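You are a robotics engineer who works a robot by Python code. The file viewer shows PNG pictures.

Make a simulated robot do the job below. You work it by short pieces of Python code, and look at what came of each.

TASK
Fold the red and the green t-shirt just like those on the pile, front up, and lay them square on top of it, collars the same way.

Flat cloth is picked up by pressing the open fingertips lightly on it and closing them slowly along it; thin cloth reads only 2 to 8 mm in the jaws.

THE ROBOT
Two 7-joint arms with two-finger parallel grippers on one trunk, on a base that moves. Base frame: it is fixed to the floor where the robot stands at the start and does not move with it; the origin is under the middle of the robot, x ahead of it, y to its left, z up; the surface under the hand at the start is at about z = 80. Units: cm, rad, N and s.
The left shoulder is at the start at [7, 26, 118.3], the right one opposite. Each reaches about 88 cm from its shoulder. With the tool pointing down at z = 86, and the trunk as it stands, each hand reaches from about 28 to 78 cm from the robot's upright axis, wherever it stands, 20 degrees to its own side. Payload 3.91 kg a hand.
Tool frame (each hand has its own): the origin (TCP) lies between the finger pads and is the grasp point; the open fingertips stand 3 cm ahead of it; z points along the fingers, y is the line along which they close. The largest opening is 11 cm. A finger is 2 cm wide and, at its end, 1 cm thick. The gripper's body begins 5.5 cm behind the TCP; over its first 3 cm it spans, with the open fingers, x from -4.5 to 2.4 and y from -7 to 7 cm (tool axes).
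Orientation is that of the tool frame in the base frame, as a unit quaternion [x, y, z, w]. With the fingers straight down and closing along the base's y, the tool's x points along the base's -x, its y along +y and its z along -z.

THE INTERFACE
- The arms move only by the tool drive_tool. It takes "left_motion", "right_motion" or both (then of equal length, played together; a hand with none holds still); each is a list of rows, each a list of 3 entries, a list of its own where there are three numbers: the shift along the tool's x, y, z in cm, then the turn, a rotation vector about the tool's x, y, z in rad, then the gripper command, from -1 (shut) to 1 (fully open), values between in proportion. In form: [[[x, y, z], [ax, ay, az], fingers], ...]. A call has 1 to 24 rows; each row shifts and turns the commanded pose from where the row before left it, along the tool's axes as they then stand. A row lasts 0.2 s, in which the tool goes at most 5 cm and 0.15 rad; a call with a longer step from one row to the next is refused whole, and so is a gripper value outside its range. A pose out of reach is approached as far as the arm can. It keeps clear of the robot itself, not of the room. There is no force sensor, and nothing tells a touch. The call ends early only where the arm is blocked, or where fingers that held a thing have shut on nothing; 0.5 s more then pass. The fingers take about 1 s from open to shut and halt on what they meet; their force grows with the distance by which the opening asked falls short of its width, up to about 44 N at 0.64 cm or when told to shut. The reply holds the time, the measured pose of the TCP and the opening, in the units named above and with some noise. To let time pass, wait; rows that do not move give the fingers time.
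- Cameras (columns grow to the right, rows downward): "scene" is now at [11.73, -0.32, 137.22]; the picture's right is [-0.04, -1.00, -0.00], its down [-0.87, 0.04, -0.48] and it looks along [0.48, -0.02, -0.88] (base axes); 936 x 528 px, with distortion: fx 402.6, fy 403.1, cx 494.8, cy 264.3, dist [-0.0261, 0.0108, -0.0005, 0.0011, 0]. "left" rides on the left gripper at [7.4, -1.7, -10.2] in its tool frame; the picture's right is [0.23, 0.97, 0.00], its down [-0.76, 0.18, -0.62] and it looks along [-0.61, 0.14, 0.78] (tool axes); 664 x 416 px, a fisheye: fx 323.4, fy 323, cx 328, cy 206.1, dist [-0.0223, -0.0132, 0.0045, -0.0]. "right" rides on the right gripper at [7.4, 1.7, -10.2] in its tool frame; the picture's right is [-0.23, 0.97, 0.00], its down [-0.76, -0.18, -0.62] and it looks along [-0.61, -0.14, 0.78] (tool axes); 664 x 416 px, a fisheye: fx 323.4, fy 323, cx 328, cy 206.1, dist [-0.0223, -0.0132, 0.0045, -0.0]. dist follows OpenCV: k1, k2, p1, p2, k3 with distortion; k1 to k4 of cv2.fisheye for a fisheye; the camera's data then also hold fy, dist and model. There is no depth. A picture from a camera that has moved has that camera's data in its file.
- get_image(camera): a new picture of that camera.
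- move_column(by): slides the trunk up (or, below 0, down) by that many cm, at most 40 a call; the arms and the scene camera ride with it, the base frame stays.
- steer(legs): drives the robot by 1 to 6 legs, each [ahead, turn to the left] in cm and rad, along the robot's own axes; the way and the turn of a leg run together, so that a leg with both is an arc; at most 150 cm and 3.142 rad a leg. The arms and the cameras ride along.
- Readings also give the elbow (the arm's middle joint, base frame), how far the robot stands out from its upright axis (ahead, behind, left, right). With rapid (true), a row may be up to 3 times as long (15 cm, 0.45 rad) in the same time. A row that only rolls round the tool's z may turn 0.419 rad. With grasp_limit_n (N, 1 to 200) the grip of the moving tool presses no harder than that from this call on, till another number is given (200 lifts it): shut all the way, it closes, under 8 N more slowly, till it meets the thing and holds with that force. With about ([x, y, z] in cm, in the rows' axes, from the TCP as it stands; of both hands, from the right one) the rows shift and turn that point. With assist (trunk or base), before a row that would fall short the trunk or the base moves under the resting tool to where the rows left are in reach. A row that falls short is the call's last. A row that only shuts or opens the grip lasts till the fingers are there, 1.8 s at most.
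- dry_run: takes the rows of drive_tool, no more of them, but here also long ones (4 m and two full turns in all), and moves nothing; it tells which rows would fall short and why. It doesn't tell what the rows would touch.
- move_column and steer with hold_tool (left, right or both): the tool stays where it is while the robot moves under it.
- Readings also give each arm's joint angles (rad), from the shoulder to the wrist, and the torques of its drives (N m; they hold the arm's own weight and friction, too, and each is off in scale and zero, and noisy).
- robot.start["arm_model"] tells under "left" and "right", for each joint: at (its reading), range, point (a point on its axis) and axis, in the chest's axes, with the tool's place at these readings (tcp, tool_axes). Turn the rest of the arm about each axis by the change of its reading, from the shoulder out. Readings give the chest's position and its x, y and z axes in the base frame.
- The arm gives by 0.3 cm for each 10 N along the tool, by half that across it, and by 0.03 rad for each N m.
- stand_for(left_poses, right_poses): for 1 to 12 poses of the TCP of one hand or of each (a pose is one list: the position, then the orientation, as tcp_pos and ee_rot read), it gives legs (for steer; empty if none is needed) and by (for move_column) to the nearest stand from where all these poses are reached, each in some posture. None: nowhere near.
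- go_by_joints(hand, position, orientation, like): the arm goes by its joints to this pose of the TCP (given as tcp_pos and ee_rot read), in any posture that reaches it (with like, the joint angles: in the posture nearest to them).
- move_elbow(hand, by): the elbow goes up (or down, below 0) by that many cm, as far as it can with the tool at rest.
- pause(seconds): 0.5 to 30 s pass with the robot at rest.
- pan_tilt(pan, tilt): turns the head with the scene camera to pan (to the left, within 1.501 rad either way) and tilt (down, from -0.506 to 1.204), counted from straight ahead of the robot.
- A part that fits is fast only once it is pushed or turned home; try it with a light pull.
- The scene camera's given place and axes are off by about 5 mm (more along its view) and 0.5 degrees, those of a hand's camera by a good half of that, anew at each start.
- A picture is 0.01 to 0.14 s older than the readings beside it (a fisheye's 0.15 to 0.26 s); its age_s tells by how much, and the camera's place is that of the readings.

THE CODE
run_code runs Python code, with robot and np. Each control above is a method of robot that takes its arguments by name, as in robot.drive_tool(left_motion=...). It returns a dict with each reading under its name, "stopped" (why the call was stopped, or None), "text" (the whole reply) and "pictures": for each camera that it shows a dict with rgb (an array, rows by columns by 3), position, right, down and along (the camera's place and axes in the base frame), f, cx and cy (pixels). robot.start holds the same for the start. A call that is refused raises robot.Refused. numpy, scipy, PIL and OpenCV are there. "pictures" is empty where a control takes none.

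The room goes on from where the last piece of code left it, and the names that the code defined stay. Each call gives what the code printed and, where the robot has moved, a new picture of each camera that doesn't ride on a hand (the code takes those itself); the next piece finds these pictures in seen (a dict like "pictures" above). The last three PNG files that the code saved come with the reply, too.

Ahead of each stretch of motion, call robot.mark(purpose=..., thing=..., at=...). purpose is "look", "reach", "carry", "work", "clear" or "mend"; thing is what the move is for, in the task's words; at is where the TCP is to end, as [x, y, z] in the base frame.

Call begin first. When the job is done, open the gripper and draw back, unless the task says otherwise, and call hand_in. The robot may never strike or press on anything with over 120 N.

Request:
begin()

```text
The code runs in /workdir/runs/start0.
time: 0.0
left_tcp_pos: [45.74, -0.25, 114.27]
left_ee_rot: [-0.001, 1.0, -0.001, -0.001]
left_gripper_width: 10.99
left_joint angles: [2.595, -0.126, -2.318, 1.735, -0.499, 0.873, -2.751]
left_joint torques: [19.33, 10.74, 5.34, -4.29, -0.07, 0.26, -0.17]
left_elbow: [28.2, 19.0, 149.0]
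right_tcp_pos: [41.15, -38.15, 111.13]
right_ee_rot: [0.001, 1.0, 0.0, 0.0]
right_gripper_width: 10.99
right_joint angles: [-0.424, 2.351, 0.595, 2.147, -1.164, 0.581, 2.67]
right_joint torques: [12.38, 10.26, 5.15, -2.81, 0.01, 0.21, 0.23]
right_elbow: [20.8, -51.7, 142.6]
trunk travel left (down, up): [-69.3, 24.7]
robot x, y, heading: [0.01, 0.26, -0.002]
stands out: [51.0, 28.0, 32.0, 60.0]
chest position: [0.02, -0.02, 118.26]
chest axes: [[1.0, 0.0, -0.0002], [0.0, 1.0, 0.0002], [0.0002, -0.0002, 1.0]]
head pan, tilt: [-0.044, 1.066]
at 0 s; pictures: scene
```

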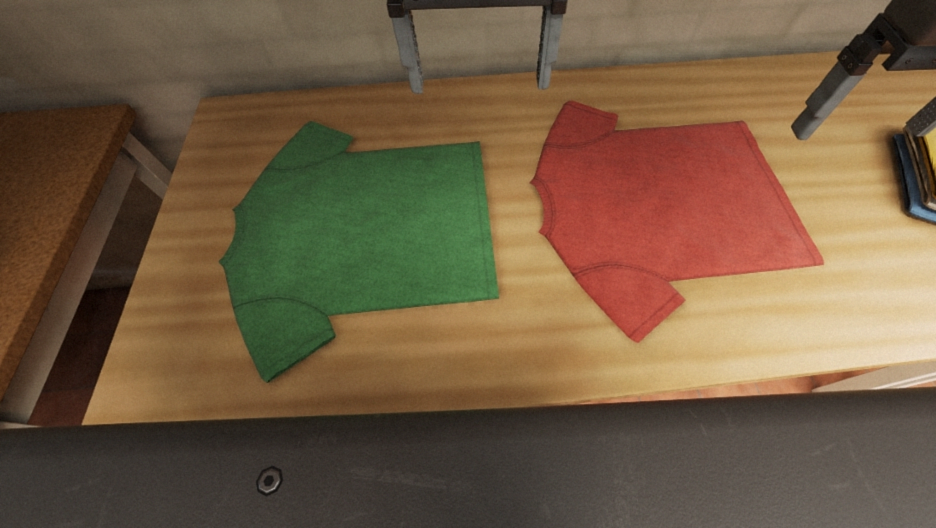

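```python
from PIL import Image
import cv2, json
print(robot.start.keys())
for c in ['scene','left','right']:
    r=robot.get_image(camera=c)
    p=r['pictures'][c]
    print({k:v for k,v in p.items() if k!='rgb'})
    Image.fromarray(p['rgb']).resize((p['rgb'].shape[1]*2,p['rgb'].shape[0]*2),Image.LANCZOS).save(f'{c}0.png')
print(robot.start['arm_model'])
print([m for m in dir(robot) if not m.startswith('_')])
```

```text
dict_keys(['stopped', 'text', 'time', 'left_tcp_pos', 'left_ee_rot', 'left_gripper_width', 'left_joint angles', 'left_joint torques', 'left_elbow', 'right_tcp_pos', 'right_ee_rot', 'right_gripper_width', 'right_joint angles', 'right_joint torques', 'right_elbow', 'trunk travel left (down, up)', 'robot x, y, heading', 'stands out', 'chest position', 'chest axes', 'head pan, tilt', 'pictures', 'arm_model'])
{'position': array([ 11.73,  -0.32, 137.22]), 'right': array([-4.310e-02, -9.991e-01, -2.000e-04]), 'down': array([-0.8749,  0.0378, -0.4828]), 'along': array([ 0.4823, -0.0206, -0.8757]), 'f': 402.6, 'cx': 494.8, 'cy': 264.3, 'fy': 403.1, 'dist': array([-0.0261,  0.0108, -0.0005,  0.0011,  0.    ]), 'model': 'radial', 'age_s': 0.044}
{'position': array([ 38.46,  -2.  , 124.5 ]), 'right': array([-0.2291,  0.9734,  0.    ]), 'down': array([0.7616, 0.1792, 0.6228]), 'along': array([ 0.6063,  0.1427, -0.7823]), 'f': 323.4, 'cx': 328.0, 'cy': 206.1, 'fy': 323.0, 'dist': array([-0.0223, -0.0132,  0.0045, -0.    ]), 'model': 'fisheye', 'age_s': 0.246}
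{'position': array([ 33.8 , -36.42, 121.37]), 'right': array([2.279e-01, 9.737e-01, 9.000e-04]), 'down': array([ 0.7607, -0.1786,  0.624 ]), 'along': array([ 0.6078, -0.1415, -0.7814]), 'f': 323.4, 'cx': 328.0, 'cy': 206.1, 'fy': 323.0, 'dist': array([-0.0223, -0.0132,  0.0045, -0.    ]), 'model': 'fisheye', 'age_s': 0.198}
{'left': {'at': [2.59461, -0.12601, -2.3171, 1.73433, -0.49882, 0.87249, -2.75134], 'range': [[-1.15192, 2.96706], [-0.40143, 2.56563], [-2.56563, 2.56563], [0.03491, 2.51327], [-1.46608, 1.46608], [-2.00713, 2.00713], [-3.00197, 3.00197]], 'point': [[6.98, 18.8, 0.0], [6.98, 26.04, 0.0], [12.84, 24.61, 9.62], [28.15, 19.03, 30.73], [40.23, 2.07, 20.02], [45.72, -0.19, 15.03], [45.72, -0.19, 9.53]], 'axis': [[0.0, -1.0, 0.0002], [-0.8542, 0.0001, 0.52], [-0.5159, 0.1256, -0.8474], [0.6715, 0.6735, -0.309], [-0.5956, 0.2426, -0.7658], [0.3788, 0.9255, -0.0014], [0.0007, 0.0013, 1.0]], 'slides': [False, False, False, False, False, False, False], 'tcp': [45.71, -0.21, -3.97], 'tool_axes': [[-1.0, -0.0017, 0.0007], [-0.0017, 1.0, -0.0013], [-0.0007, -0.0013, -1.0]]}, 'right': {'at': [-0.42446, 2.35113, 0.59586, 2.14763, -1.16361, 0.58119, 2.67], 'range': [[-1.15192, 2.96706], [-0.40143, 2.56563], [-2.56563, 2.56563], [0.03491, 2.51327], [-1.46608, 1.46608], [-2.00713, 2.00713], [-3.00197, 3.00197]], 'point': [[6.98, -18.76, 0.01], [6.98, -25.99, 0.01], [10.27, -34.06, 7.29], [20.79, -51.66, 24.35], [37.3, -36.16, 18.38], [41.09, -38.1, 11.91], [41.1, -38.1, 6.41]], 'axis': [[0.0, -1.0, 0.0002], [-0.9113, 0.0001, 0.4117], [0.2896, -0.7105, 0.6413], [-0.2694, 0.5824, 0.767], [0.7436, -0.3802, 0.5499], [0.4552, 0.8904, 0.0], [0.0009, -0.0004, -1.0]], 'slides': [False, False, False, False, False, False, False], 'tcp': [41.11, -38.11, -7.09], 'tool_axes': [[-1.0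, 0.001, -0.0009], [0.001, 1.0, -0.0004], [0.0009, -0.0004, -1.0]]}}
['Refused', 'start']
at 0 s; pictures: scene0.png, left0.png, right0.png
```

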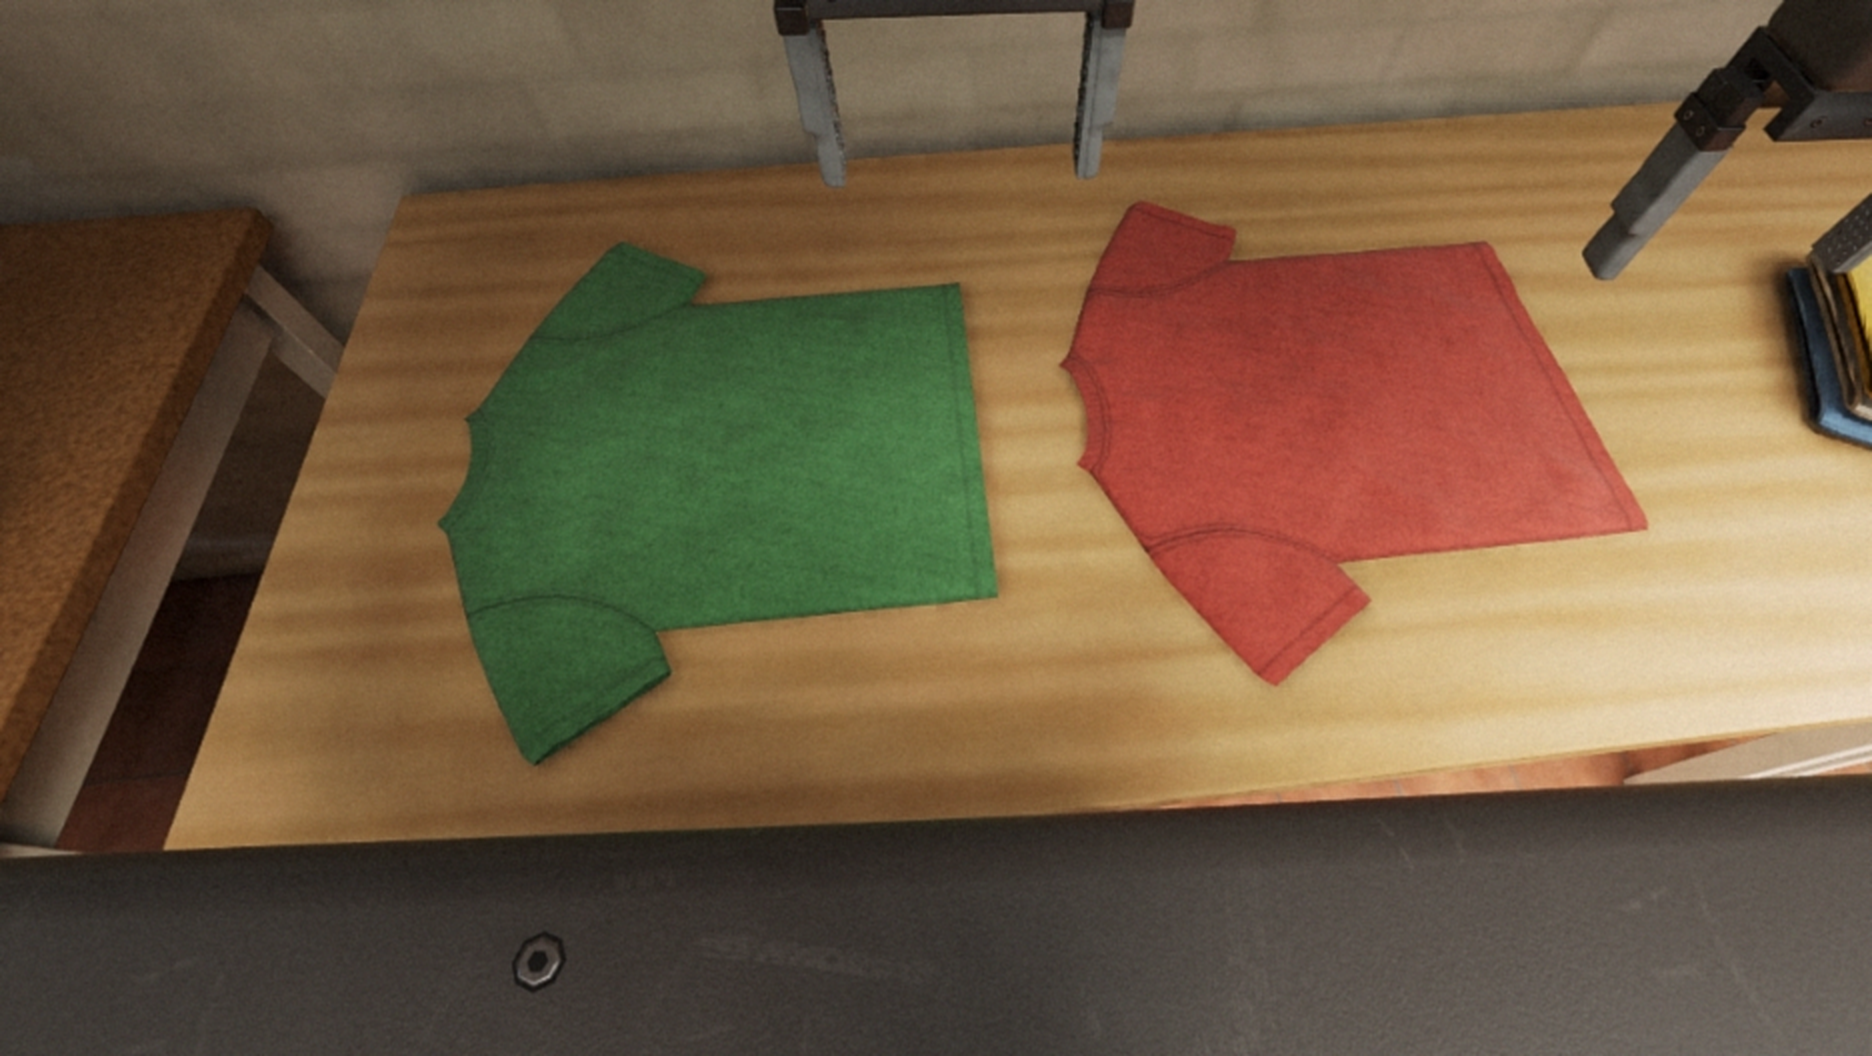

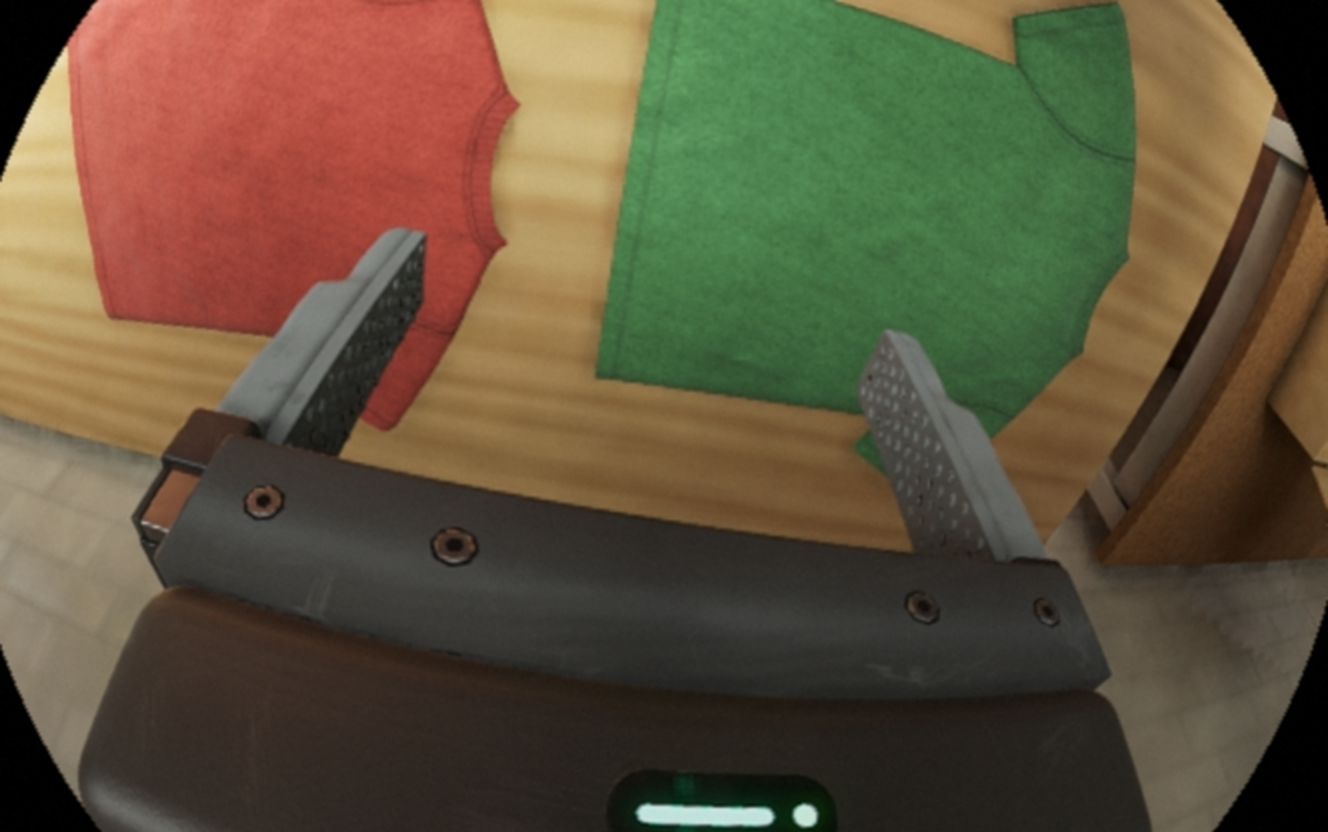

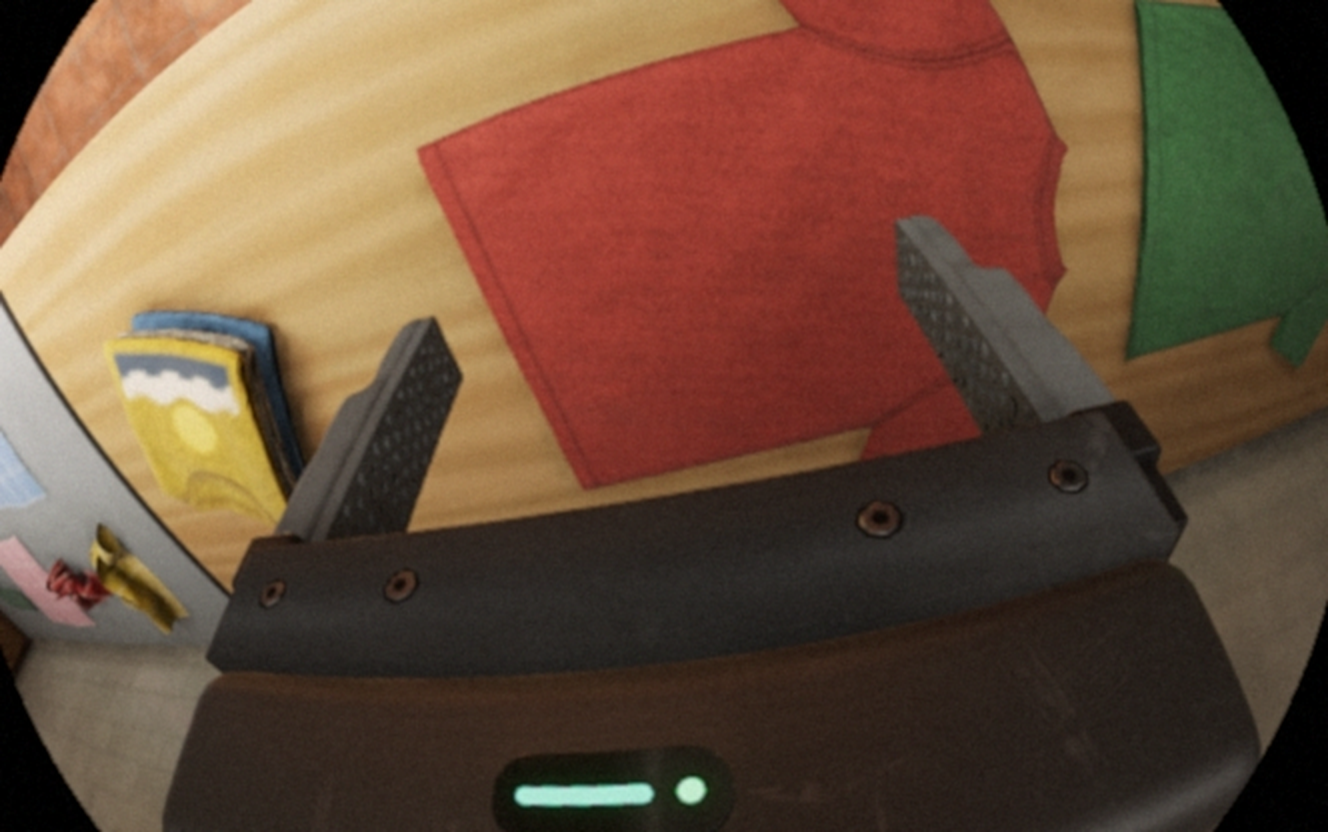

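```python
from scipy.spatial.transform import Rotation as Rot
def Kmat(p): return np.array([[p['f'],0,p['cx']],[0,p['fy'],p['cy']],[0,0,1.]])
def Rcam(p):
    R=np.array([p['right'],p['down'],p['along']],float)
    u,s,vt=np.linalg.svd(R); return u@vt
def proj(p,P):
    P=np.asarray(P,float).reshape(-1,3)
    c=(P-p['position'])@Rcam(p).T
    d=np.array(p['dist'],float)
    if p['model']=='fisheye':
        r=np.hypot(c[:,0],c[:,1]); th=np.arctan2(r,c[:,2])
        td=th*(1+d[0]*th**2+d[1]*th**4+d[2]*th**6+d[3]*th**8)
        s=td/np.maximum(r,1e-9)
        x=c[:,0]*s;y=c[:,1]*s
        bad=th>1.35
    else:
        x=c[:,0]/c[:,2];y=c[:,1]/c[:,2];r2=x*x+y*y
        k=1+d[0]*r2+d[1]*r2**2+d[4]*r2**3
        x,y=x*k+2*d[2]*x*y+d[3]*(r2+2*x*x), y*k+d[2]*(r2+2*y*y)+2*d[3]*x*y
        bad=(c[:,2]<=0)|(r2>3.5)
    uv=np.stack([p['f']*x+p['cx'],p['fy']*y+p['cy']],1)
    uv[bad]=-1000
    return uv
def ray(p,uv):
    uv=np.asarray(uv,float).reshape(-1,1,2)
    if p['model']=='fisheye':
        n=cv2.fisheye.undistortPoints(uv,Kmat(p),np.array(p['dist'],float)).reshape(-1,2)
    else:
        n=cv2.undistortPointsIter(uv,Kmat(p),np.array(p['dist'],float),None,None,(3,50,1e-9)).reshape(-1,2)
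    d=np.c_[n,np.ones(len(n))]@Rcam(p)
    return d/np.linalg.norm(d,axis=1)[:,None]
def onz(p,uv,z):
    d=ray(p,uv); t=(z-p['position'][2])/d[:,2]
    return p['position']+d*t[:,None]
def tri(obs):
    A=np.zeros((3,3));b=np.zeros(3)
    for p,uv in obs:
        d=ray(p,uv)[0];M=np.eye(3)-np.outer(d,d);A+=M;b+=M@p['position']
    X=np.linalg.solve(A,b)
    return X,[np.round(proj(p,X)[0]-np.array(uv),1) for p,uv in obs]
def ortho(p,z,xr,yr,s=10,grid=5,name=None):
    # up = +x, left = +y
    xs=np.arange(xr[1],xr[0],-1/s); ys=np.arange(yr[1],yr[0],-1/s)
    Y,X=np.meshgrid(ys,xs)
    uv=proj(p,np.stack([X.ravel(),Y.ravel(),np.full(X.size,z)],1)).astype(np.float32)
    im=cv2.remap(p['rgb'],uv[:,0].reshape(X.shape),uv[:,1].reshape(X.shape),cv2.INTER_CUBIC)
    if grid:
        ov=im.copy()
        for x in range(int(np.ceil(xr[0]/grid))*grid,int(xr[1])+1,grid):
            r=int(round((xr[1]-x)*s)); cv2.line(ov,(0,r),(im.shape[1],r),(255,255,255),1)
        for y in range(int(np.ceil(yr[0]/grid))*grid,int(yr[1])+1,grid):
            c=int(round((yr[1]-y)*s)); cv2.line(ov,(c,0),(c,im.shape[0]),(255,255,255),1)
        im=cv2.addWeighted(ov,0.25,im,0.75,0)
        for x in range(int(np.ceil(xr[0]/grid))*grid,int(xr[1])+1,grid):
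            r=int(round((xr[1]-x)*s)); cv2.putText(im,str(x),(2,r-2),0,0.45,(0,255,255),1)
        for y in range(int(np.ceil(yr[0]/grid))*grid,int(yr[1])+1,grid):
            c=int(round((yr[1]-y)*s)); cv2.putText(im,str(y),(c+2,12),0,0.45,(0,255,255),1)
    if name: Image.fromarray(im).save(name)
    return im
def pic(c): return robot.get_image(camera=c)['pictures'][c]
def save(p,name,k=2,box=None):
    a=p['rgb']
    if box: a=a[box[1]:box[3],box[0]:box[2]]
    Image.fromarray(a).resize((int(a.shape[1]*k),int(a.shape[0]*k)),Image.LANCZOS).save(name)
S0=pic('scene');L0=pic('left');R0=pic('right')
ortho(S0,80,(15,85),(-90,60),s=11,name='o0.png')
robot.mark(purpose='look',thing='the pile of folded t-shirts',at=[41.15,-38.15,111.13])
r=robot.pan_tilt(pan=-0.9,tilt=0.75)
S1=pic('scene'); save(S1,'s1.png')
```

```text
at 2 s; pictures: scene, o0.png, s1.png
```

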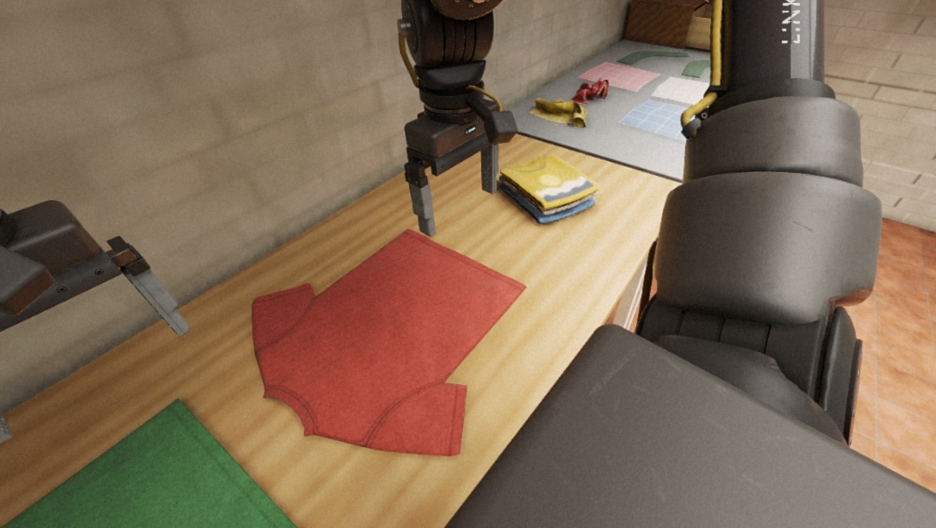

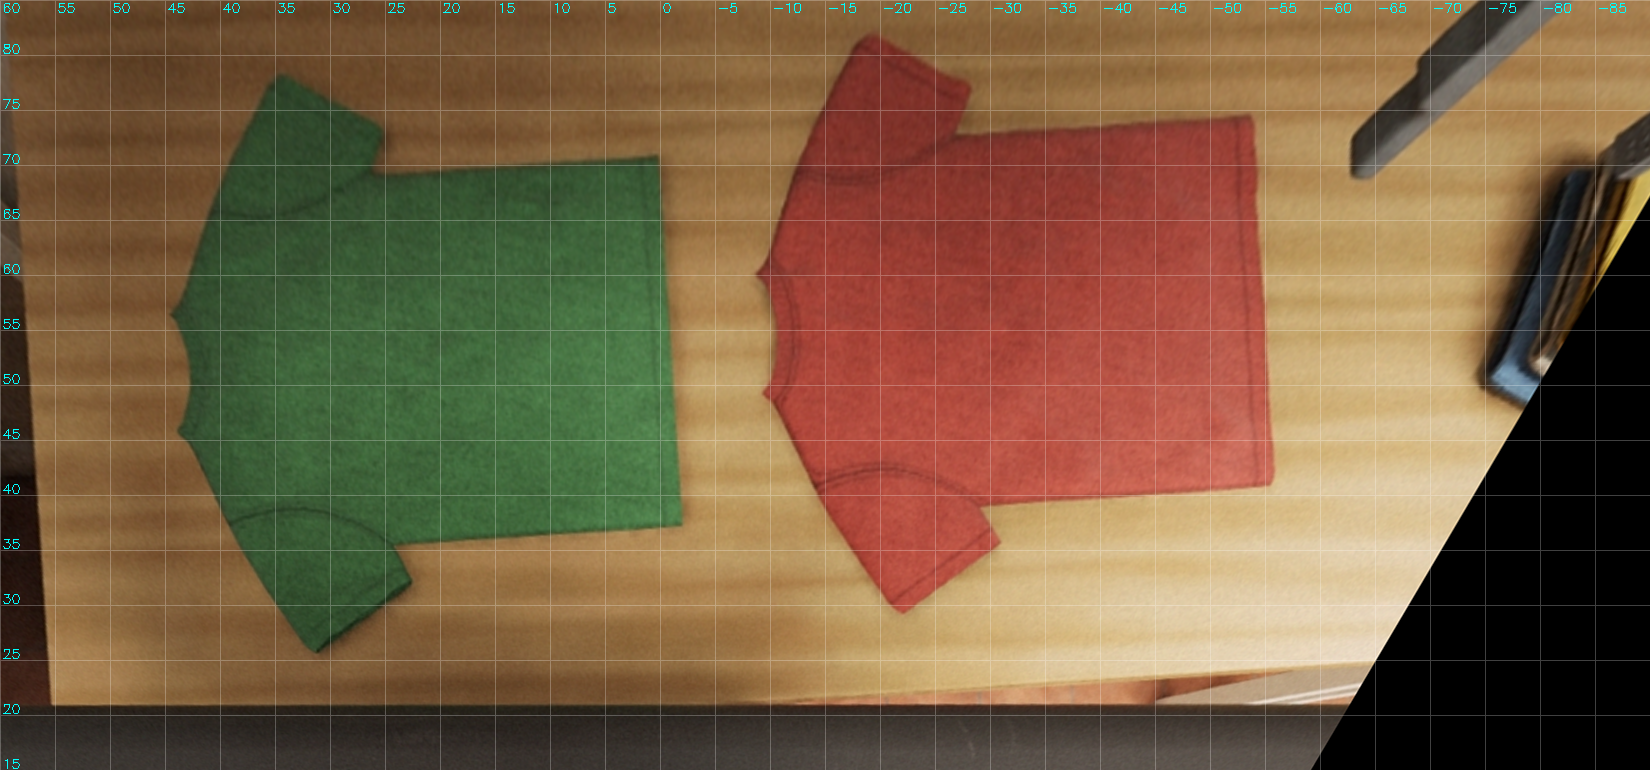

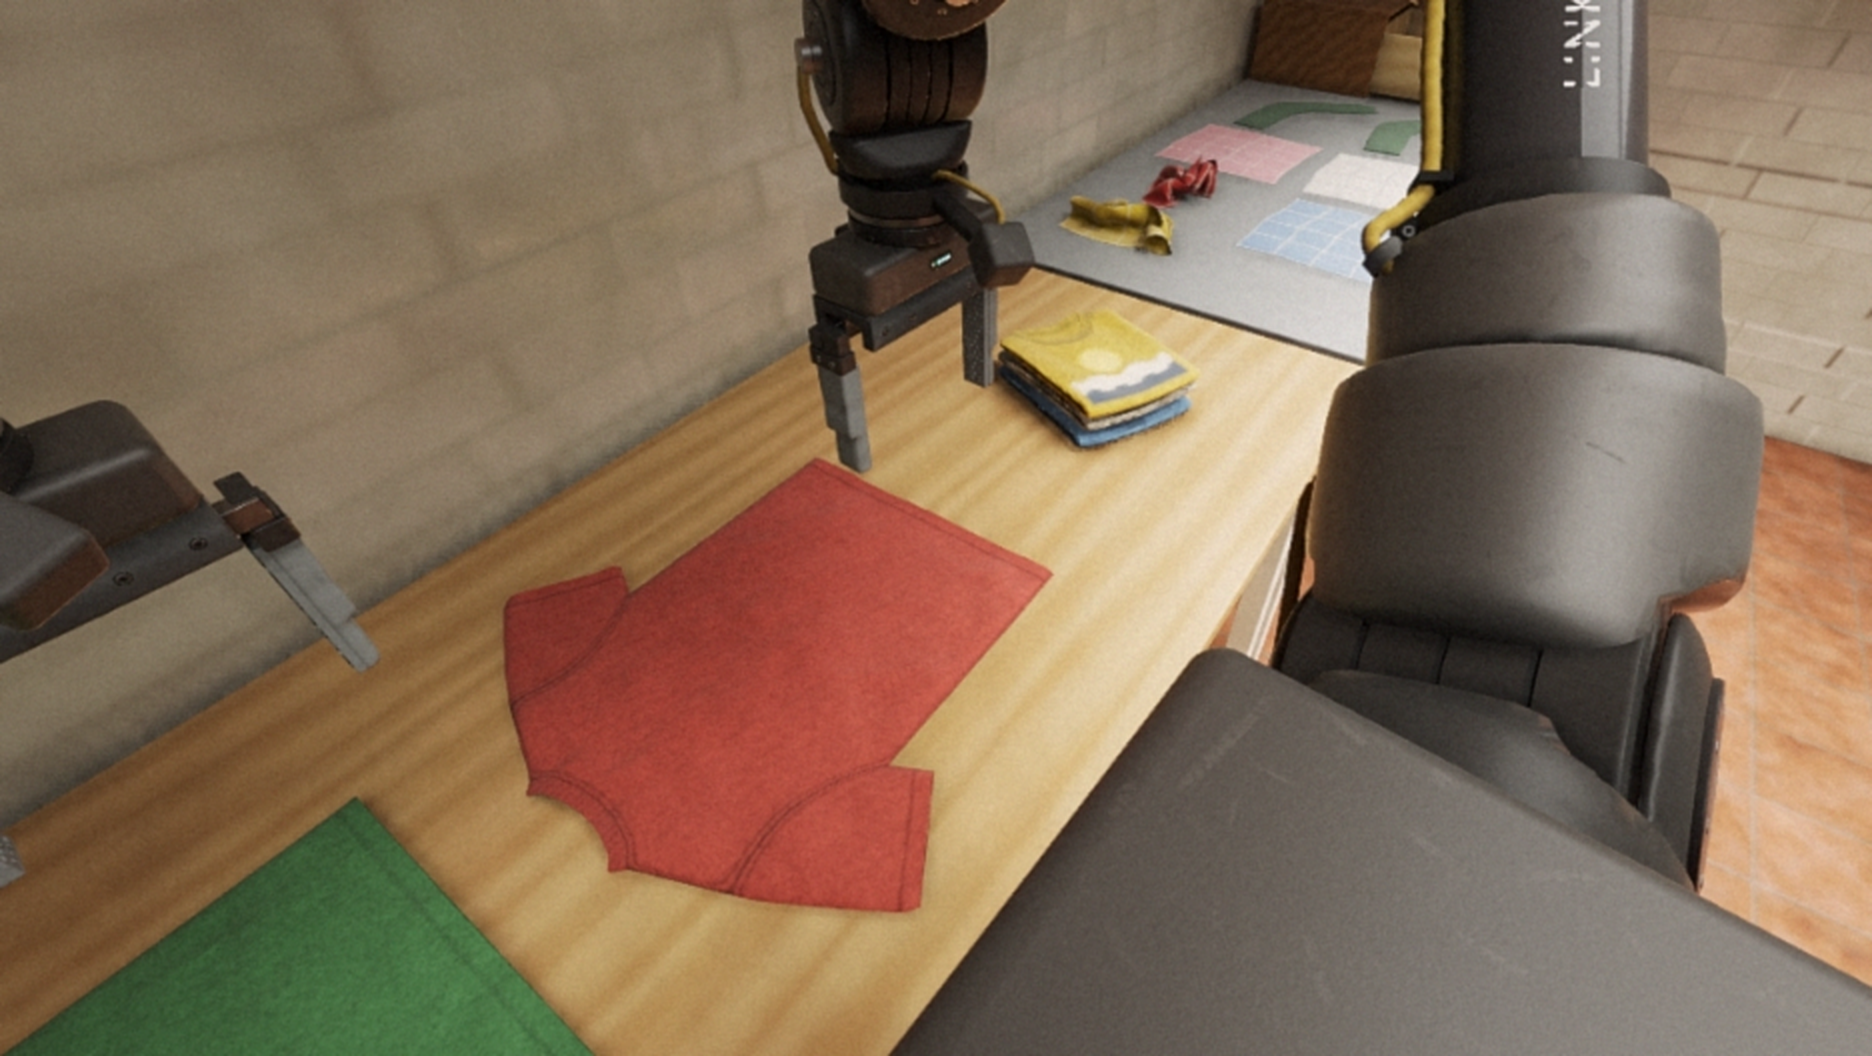

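```python
def avg(c,n=6):
    ps=[pic(c) for i in range(n)]
    p=dict(ps[-1]); p['rgb']=np.mean([q['rgb'].astype(float) for q in ps],0).round().astype(np.uint8); return p
S1=avg('scene');R0=avg('right');L0=avg('left')
save(S1,'a.png',10,(480,140,620,235))
save(R0,'b.png',8,(40,140,180,280))
a=ortho(S1,85,(35,80),(-110,-65),s=18); b=ortho(R0,85,(35,80),(-110,-65),s=18)
Image.fromarray(np.hstack([a,b])).save('c.png')
```

```text
at 2 s; pictures: a.png, b.png, c.png
```

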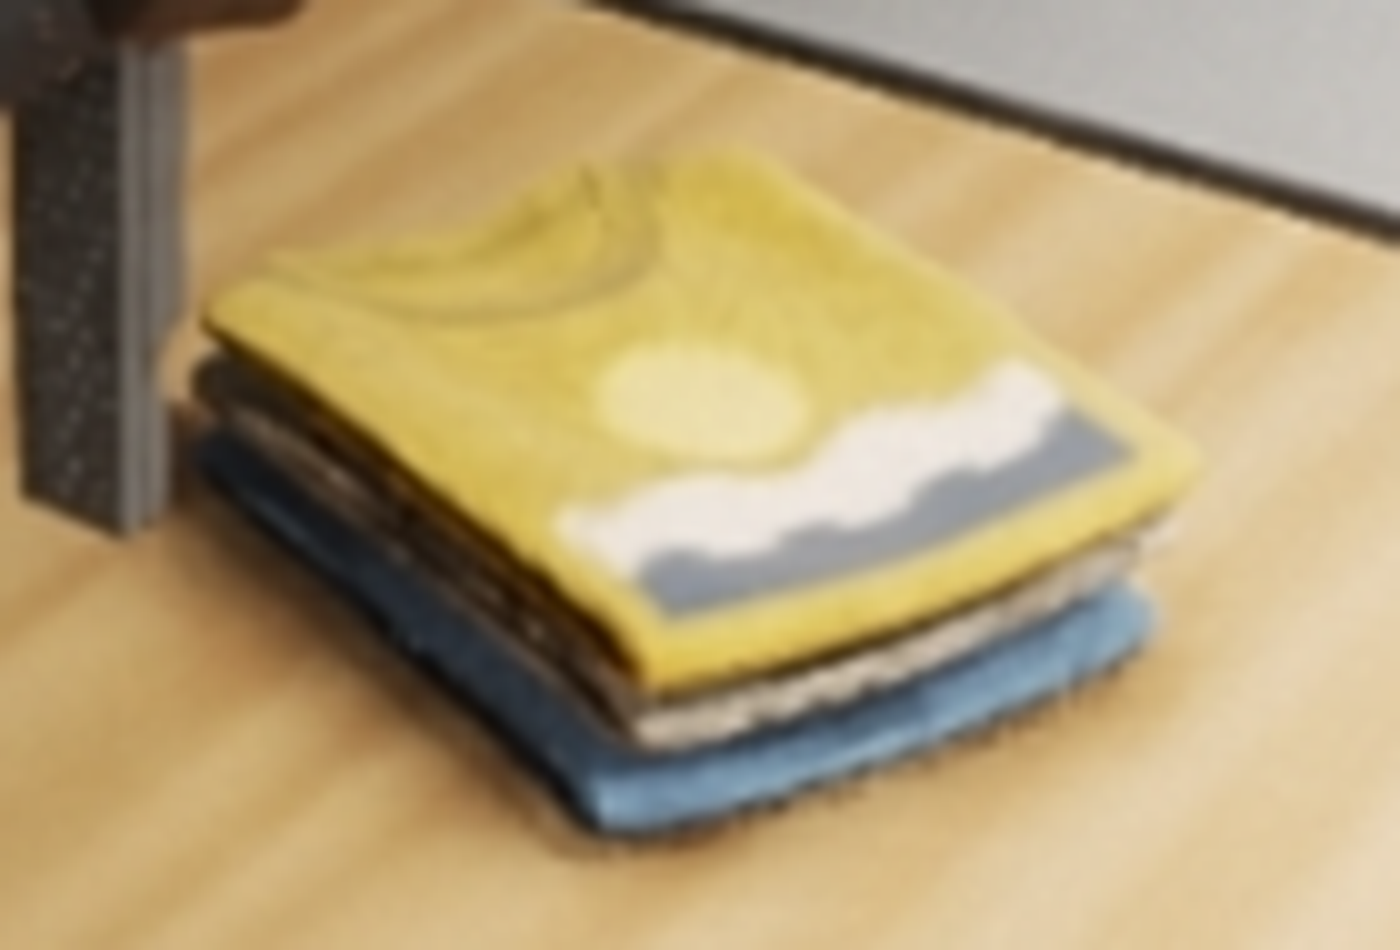

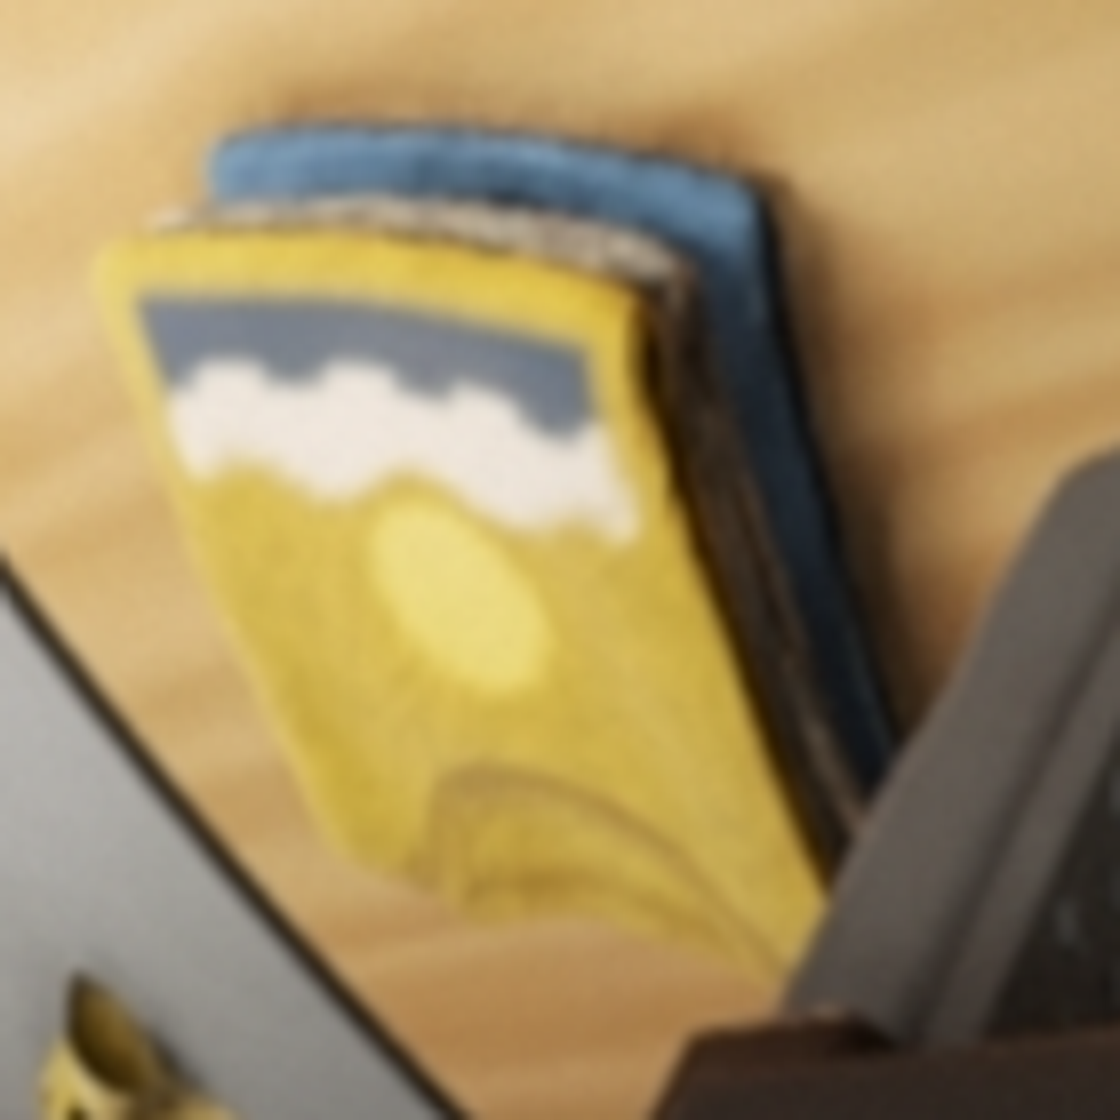

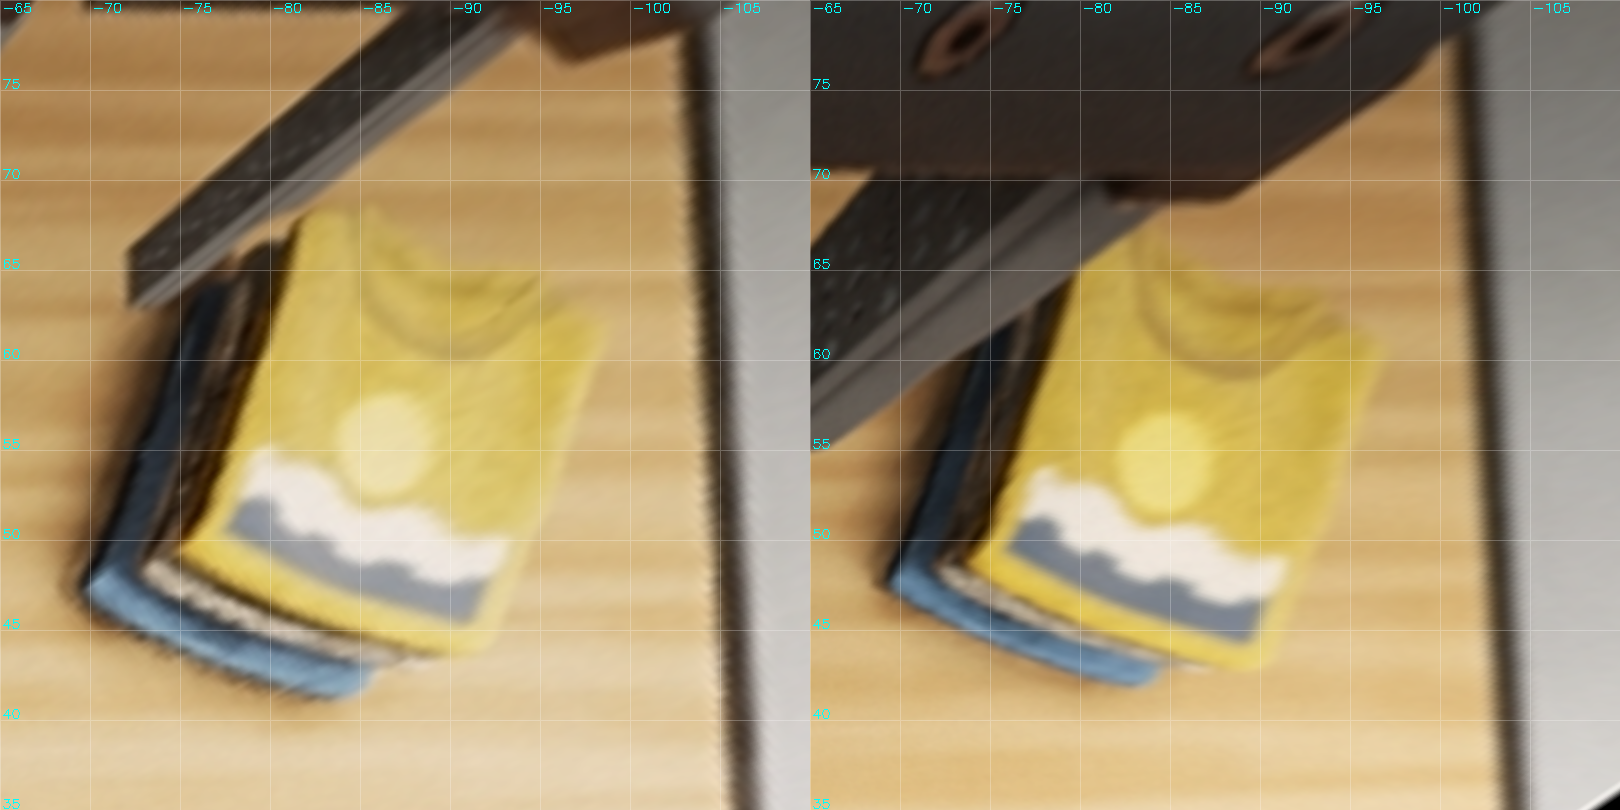

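```python
# refine corner by lines is overkill; first use hand-read pixels (2x pictures)
h=lambda u,v:((u+.5)/2-.5,(v+.5)/2-.5)
pts={
'red hem near':[(S0,h(1648,528)),(S1,h(1053,574)),(R0,h(417,150))],
'red hem far':[(S0,h(1488,241)),(S1,h(817,457)),(R0,h(586,490)),(L0,h(108,317))],
'red neck near':[(S0,h(1077,464)),(S1,h(610,871)),(R0,h(1068,150)),(L0,h(521,104))],
'red neck far':[(S0,h(1060,365)),(S1,h(527,795)),(R0,h(1068,270)),(L0,h(508,243))],
'green hem far':[(S0,h(960,283)),(S1,h(357,797)),(R0,h(1127,360)),(L0,h(596,377))],
'green neck near':[(S0,h(438,524)),(L0,h(1130,258))],
'green neck far':[(S0,h(465,417)),(L0,h(1084,351))],
'green armpit near':[(S0,h(659,631)),(L0,h(1017,66))],
}
for k,o in pts.items():
    X,e=tri(o); print(k,X.round(2),e)
a=lambda u,v:(480+(u+.5)/10-.5,140+(v+.5)/10-.5)
b=lambda u,v:(40+(u+.5)/8-.5,140+(v+.5)/8-.5)
for k,o in {'sun':[(S1,a(700,402)),(R0,b(460,597))],'printL':[(S1,a(668,618)),(R0,b(590,350))],'printR':[(S1,a(1135,455)),(R0,b(135,295))],'blue corner':[(S1,a(595,825)),(R0,b(765,185))]}.items():
    X,e=tri(o); print(k,X.round(2),e)
o1=ortho(L0,80,(35,70),(-25,50),s=20,grid=0)
Image.fromarray(o1).save('a.png')
save(S0,'b.png',6,(200,170,330,300)); save(S0,'c.png',6,(500,150,630,280))
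```

```text
red hem near [ 39.8  -53.64  82.11] [array([1. , 0.6]), array([-1.2,  0.2]), array([-0.7, -0.1])]
red hem far [ 72.17 -51.93  81.77] [array([-0.7,  1.6]), array([-1.5,  1.3]), array([-1. ,  2.4]), array([-1.2, -0.5])]
red neck near [48.44 -9.23 80.97] [array([0.5, 0.7]), array([-1.9,  1.6]), array([0. , 0.7]), array([-1.6, -0.3])]
red neck far [58.82 -8.6  81.19] [array([0. , 1.1]), array([-1.4,  1.2]), array([0.3, 2.2]), array([-1.3, -1.3])]
green hem far [6.915e+01 2.000e-02 8.138e+01] [array([0.4, 0.8]), array([-1.9,  1. ]), array([0.1, 1.7]), array([-0.8, -1.3])]
green neck near [45.32 43.34 80.66] [array([-0.2, -0.2]), array([-0.1, -0.2])]
green neck far [55.6  43.52 81.19] [array([0.4, 0.3]), array([0.2, 0.3])]
green armpit near [35.19 23.74 80.88] [array([-1. , -0.4]), array([-0.8, -0.7])]
sun [ 52.26 -80.39  88.61] [array([-1.2,  1.3]), array([-2. ,  0.7])]
printL [ 47.72 -71.89  88.99] [array([-1.4,  1. ]), array([-2.2,  0.2])]
printR [ 43.41 -85.95  87.78] [array([-1. ,  1.6]), array([-1.9,  1.2])]
blue corner [ 47.2  -68.83  85.48] [array([-1. ,  0.5]), array([-1.5, -0.2])]
at 2 s; pictures: a.png, b.png, c.png
```

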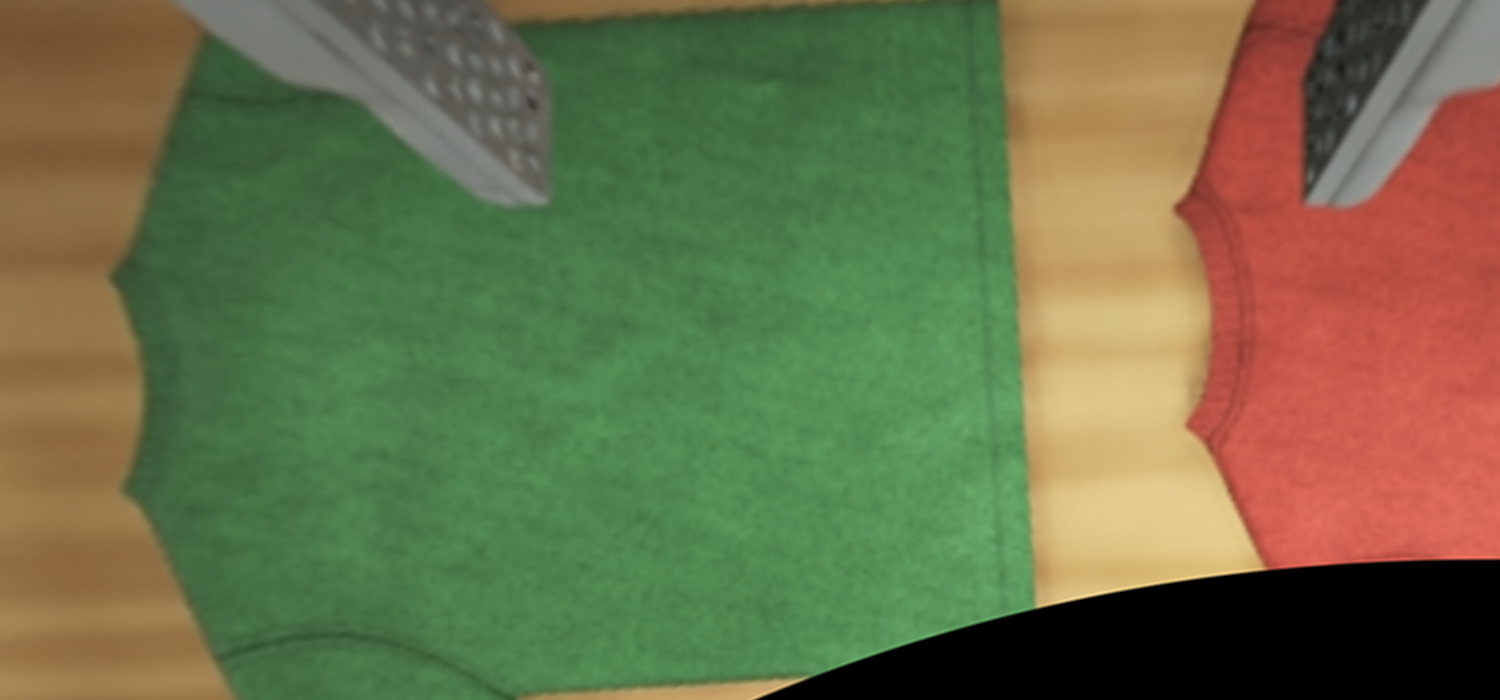

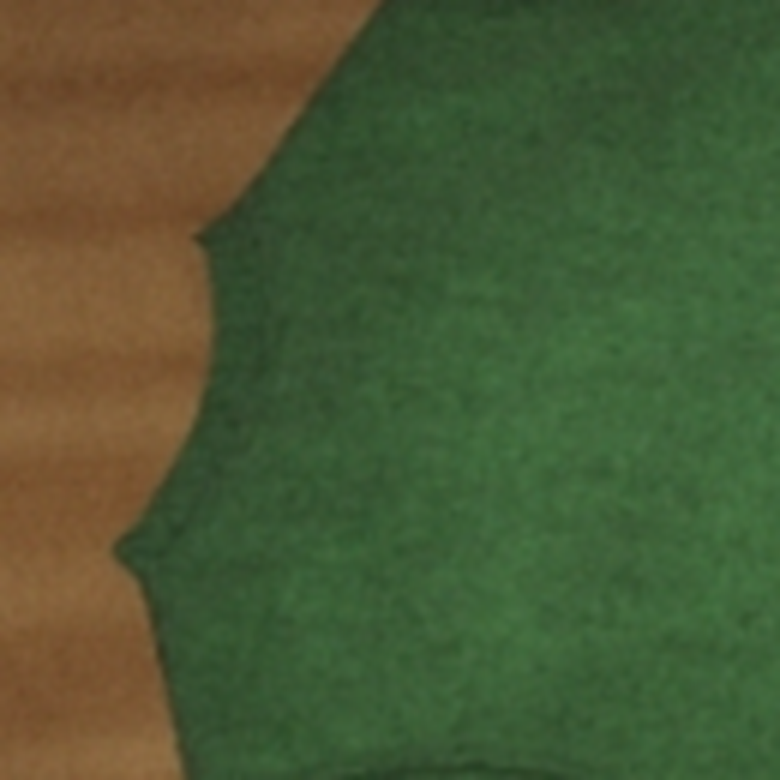

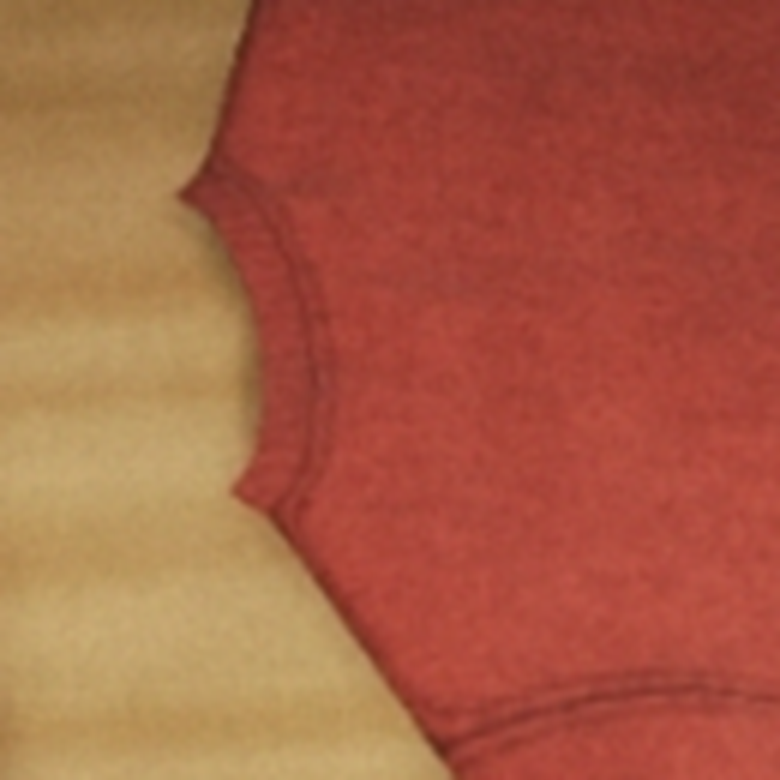

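```python
from scipy.interpolate import PchipInterpolator, CubicSpline
from scipy.spatial.transform import Slerp, RotationSpline
from scipy.optimize import least_squares
AM=robot.start['arm_model']
def fk(hand,q,full=False):
    m=AM[hand]; R=np.eye(3); t=np.zeros(3); pts=[];axs=[]
    for i in range(7):
        a=np.array(m['axis'][i]); a/=np.linalg.norm(a); p=np.array(m['point'][i])
        pts.append(R@p+t); axs.append(R@a)
        Ri=Rot.from_rotvec(a*(q[i]-m['at'][i])).as_matrix()
        t=R@(p-Ri@p)+t; R=R@Ri
    P=R@np.array(m['tcp'])+t; Rt=R@np.array(m['tool_axes']).T
    return (P,Rt,np.array(pts),np.array(axs)) if full else (P,Rt)
def Rd(phi,tilt=0,tdir=0):
    "camera side at azimuth phi (deg); fingers lean by tilt toward azimuth tdir"
    f=np.radians(phi); R=np.array([[np.cos(f),np.sin(f),0],[np.sin(f),-np.cos(f),0],[0,0,-1]]).T
    d=np.radians(tdir); ax=np.array([np.sin(d),-np.cos(d),0])
    return Rot.from_rotvec(ax*np.radians(tilt))*Rot.from_matrix(R)
print(Rd(180).as_quat(),Rd(180,30,0).apply([0,0,1]))
ST={'r':robot.start}
CMD={h:[np.array(robot.start[h+'_tcp_pos'],float),Rot.from_quat(robot.start[h+'_ee_rot']),11.0] for h in ('left','right')}
def gcmd(w): return float(np.clip(w/11*2-1,-1,1))
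def torows(hand,seq):
    p,R,w=CMD[hand]; rows=[]
    for (p2,R2,w2) in seq:
        rows.append([R.inv().apply(np.array(p2)-p).round(4).tolist(),(R.inv()*R2).as_rotvec().round(5).tolist(),gcmd(w2)])
        p,R=np.array(p2,float),R2
    return rows
def ease(t,a=0.25):
    # trapezoid speed profile with smooth ramps
    t=np.asarray(t,float); v=1/(1-a)
    return np.where(t<a,v*t*t/(2*a),np.where(t>1-a,1-v*(1-t)**2/(2*a),v*(t-a/2)))
def path(hand,keys,n,ts=None,start=None,a=0.25):
    "keys: list of (pos,Rot,width); smooth curve through them"
    ks=[start or CMD[hand]]+list(keys)
    P=np.array([k[0] for k in ks],float)
    if ts is None:
        d=np.r_[0,np.cumsum(np.linalg.norm(np.diff(P,axis=0),axis=1)+1e-3)]; T=d/d[-1]
    else: T=np.r_[0,ts]
    s=np.clip(ease(np.arange(1,n+1)/n,a),0,1)
    pp=PchipInterpolator(T,P)(s)
    rr=Slerp(T,Rot.concatenate([k[1] for k in ks]))(s)
    ww=np.interp(s,T,[k[2] for k in ks])
    return [(pp[i],rr[i],ww[i]) for i in range(n)]
def show(r):
    for h in ('left','right'):
        e=np.array(r[h+'_tcp_pos'])-CMD[h][0]; er=(Rot.from_quat(r[h+'_ee_rot'])*CMD[h][1].inv()).as_rotvec()
        print(h,r[h+'_tcp_pos'],'err',e.round(2),er.round(3),'w',r[h+'_gripper_width'],'q',r[h+'_joint angles'],'tau',r[h+'_joint torques'],'elb',r[h+'_elbow'])
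    print('t',r['time'],'stopped',r['stopped'],'base',r['robot x, y, heading'],'chest',r['chest position'],'out',r['stands out'])
def args(L,R):
    kw={}
    if L is not None: kw['left_motion']=torows('left',L)
    if R is not None: kw['right_motion']=torows('right',R)
    return kw
def dry(L=None,R=None):
    kw=args(L,R)
    for k,v in kw.items(): print(k,'max step',max(np.linalg.norm(x[0]) for x in v).round(2),max(np.linalg.norm(x[1]) for x in v).round(3))
    r=robot.dry_run(**kw); print(r['text']); return r
def go(L=None,R=None,quiet=False,**k):
    r=robot.drive_tool(**args(L,R),**k)
    if L is not None: CMD['left']=[np.array(L[-1][0],float),L[-1][1],L[-1][2]]
    if R is not None: CMD['right']=[np.array(R[-1][0],float),R[-1][1],R[-1][2]]
    ST['r']=r
    if not quiet: show(r)
    if r['stopped']: print('STOPPED:',r['text'])
    return r
Lp=path('left',[([36,18,101],Rd(273.5),4.5),([31.5,29,88],Rd(273.5),4.5)],22,ts=[0.7,1])
Rp=path('right',[([40,-14,101],Rd(273.5),4.5),([39,0,88],Rd(273.5),4.5)],22,ts=[0.7,1])
r=dry(Lp,Rp); print(r.keys())
ortho(S0,80.8,(20,82),(-8,52),s=18,name='a.png')
```

```text
[6.123234e-17 1.000000e+00 0.000000e+00 0.000000e+00] [ 0.5        0.        -0.8660254]
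left_motion max step 3.5 0.141
right_motion max step 3.82 0.141
left hand would fall short: row 16, 17, 18, 19, 20, 22 (row 16: joint 3, 4 at its end (1 is at the shoulder); short by 0.5 cm and 0.017 rad; the last pose is in reach with the trunk moved by 5.0 cm; with assist the robot looks for a place from which the rows are in reach)
right hand would fall short: row 12, 13, 14, 15, 16, 17, 18, 19, 20, 21 (row 12: joint 1, 2, 5 at its end (1 is at the shoulder); short by 0.8 cm and 0.035 rad; the last pose is in reach with the trunk moved by 10.0 cm; with assist the robot looks for a place from which the rows are in reach)
dict_keys(['stopped', 'text', 'left hand would fall short', 'right hand would fall short', 'pictures'])
at 2 s; pictures: scene, a.png
```

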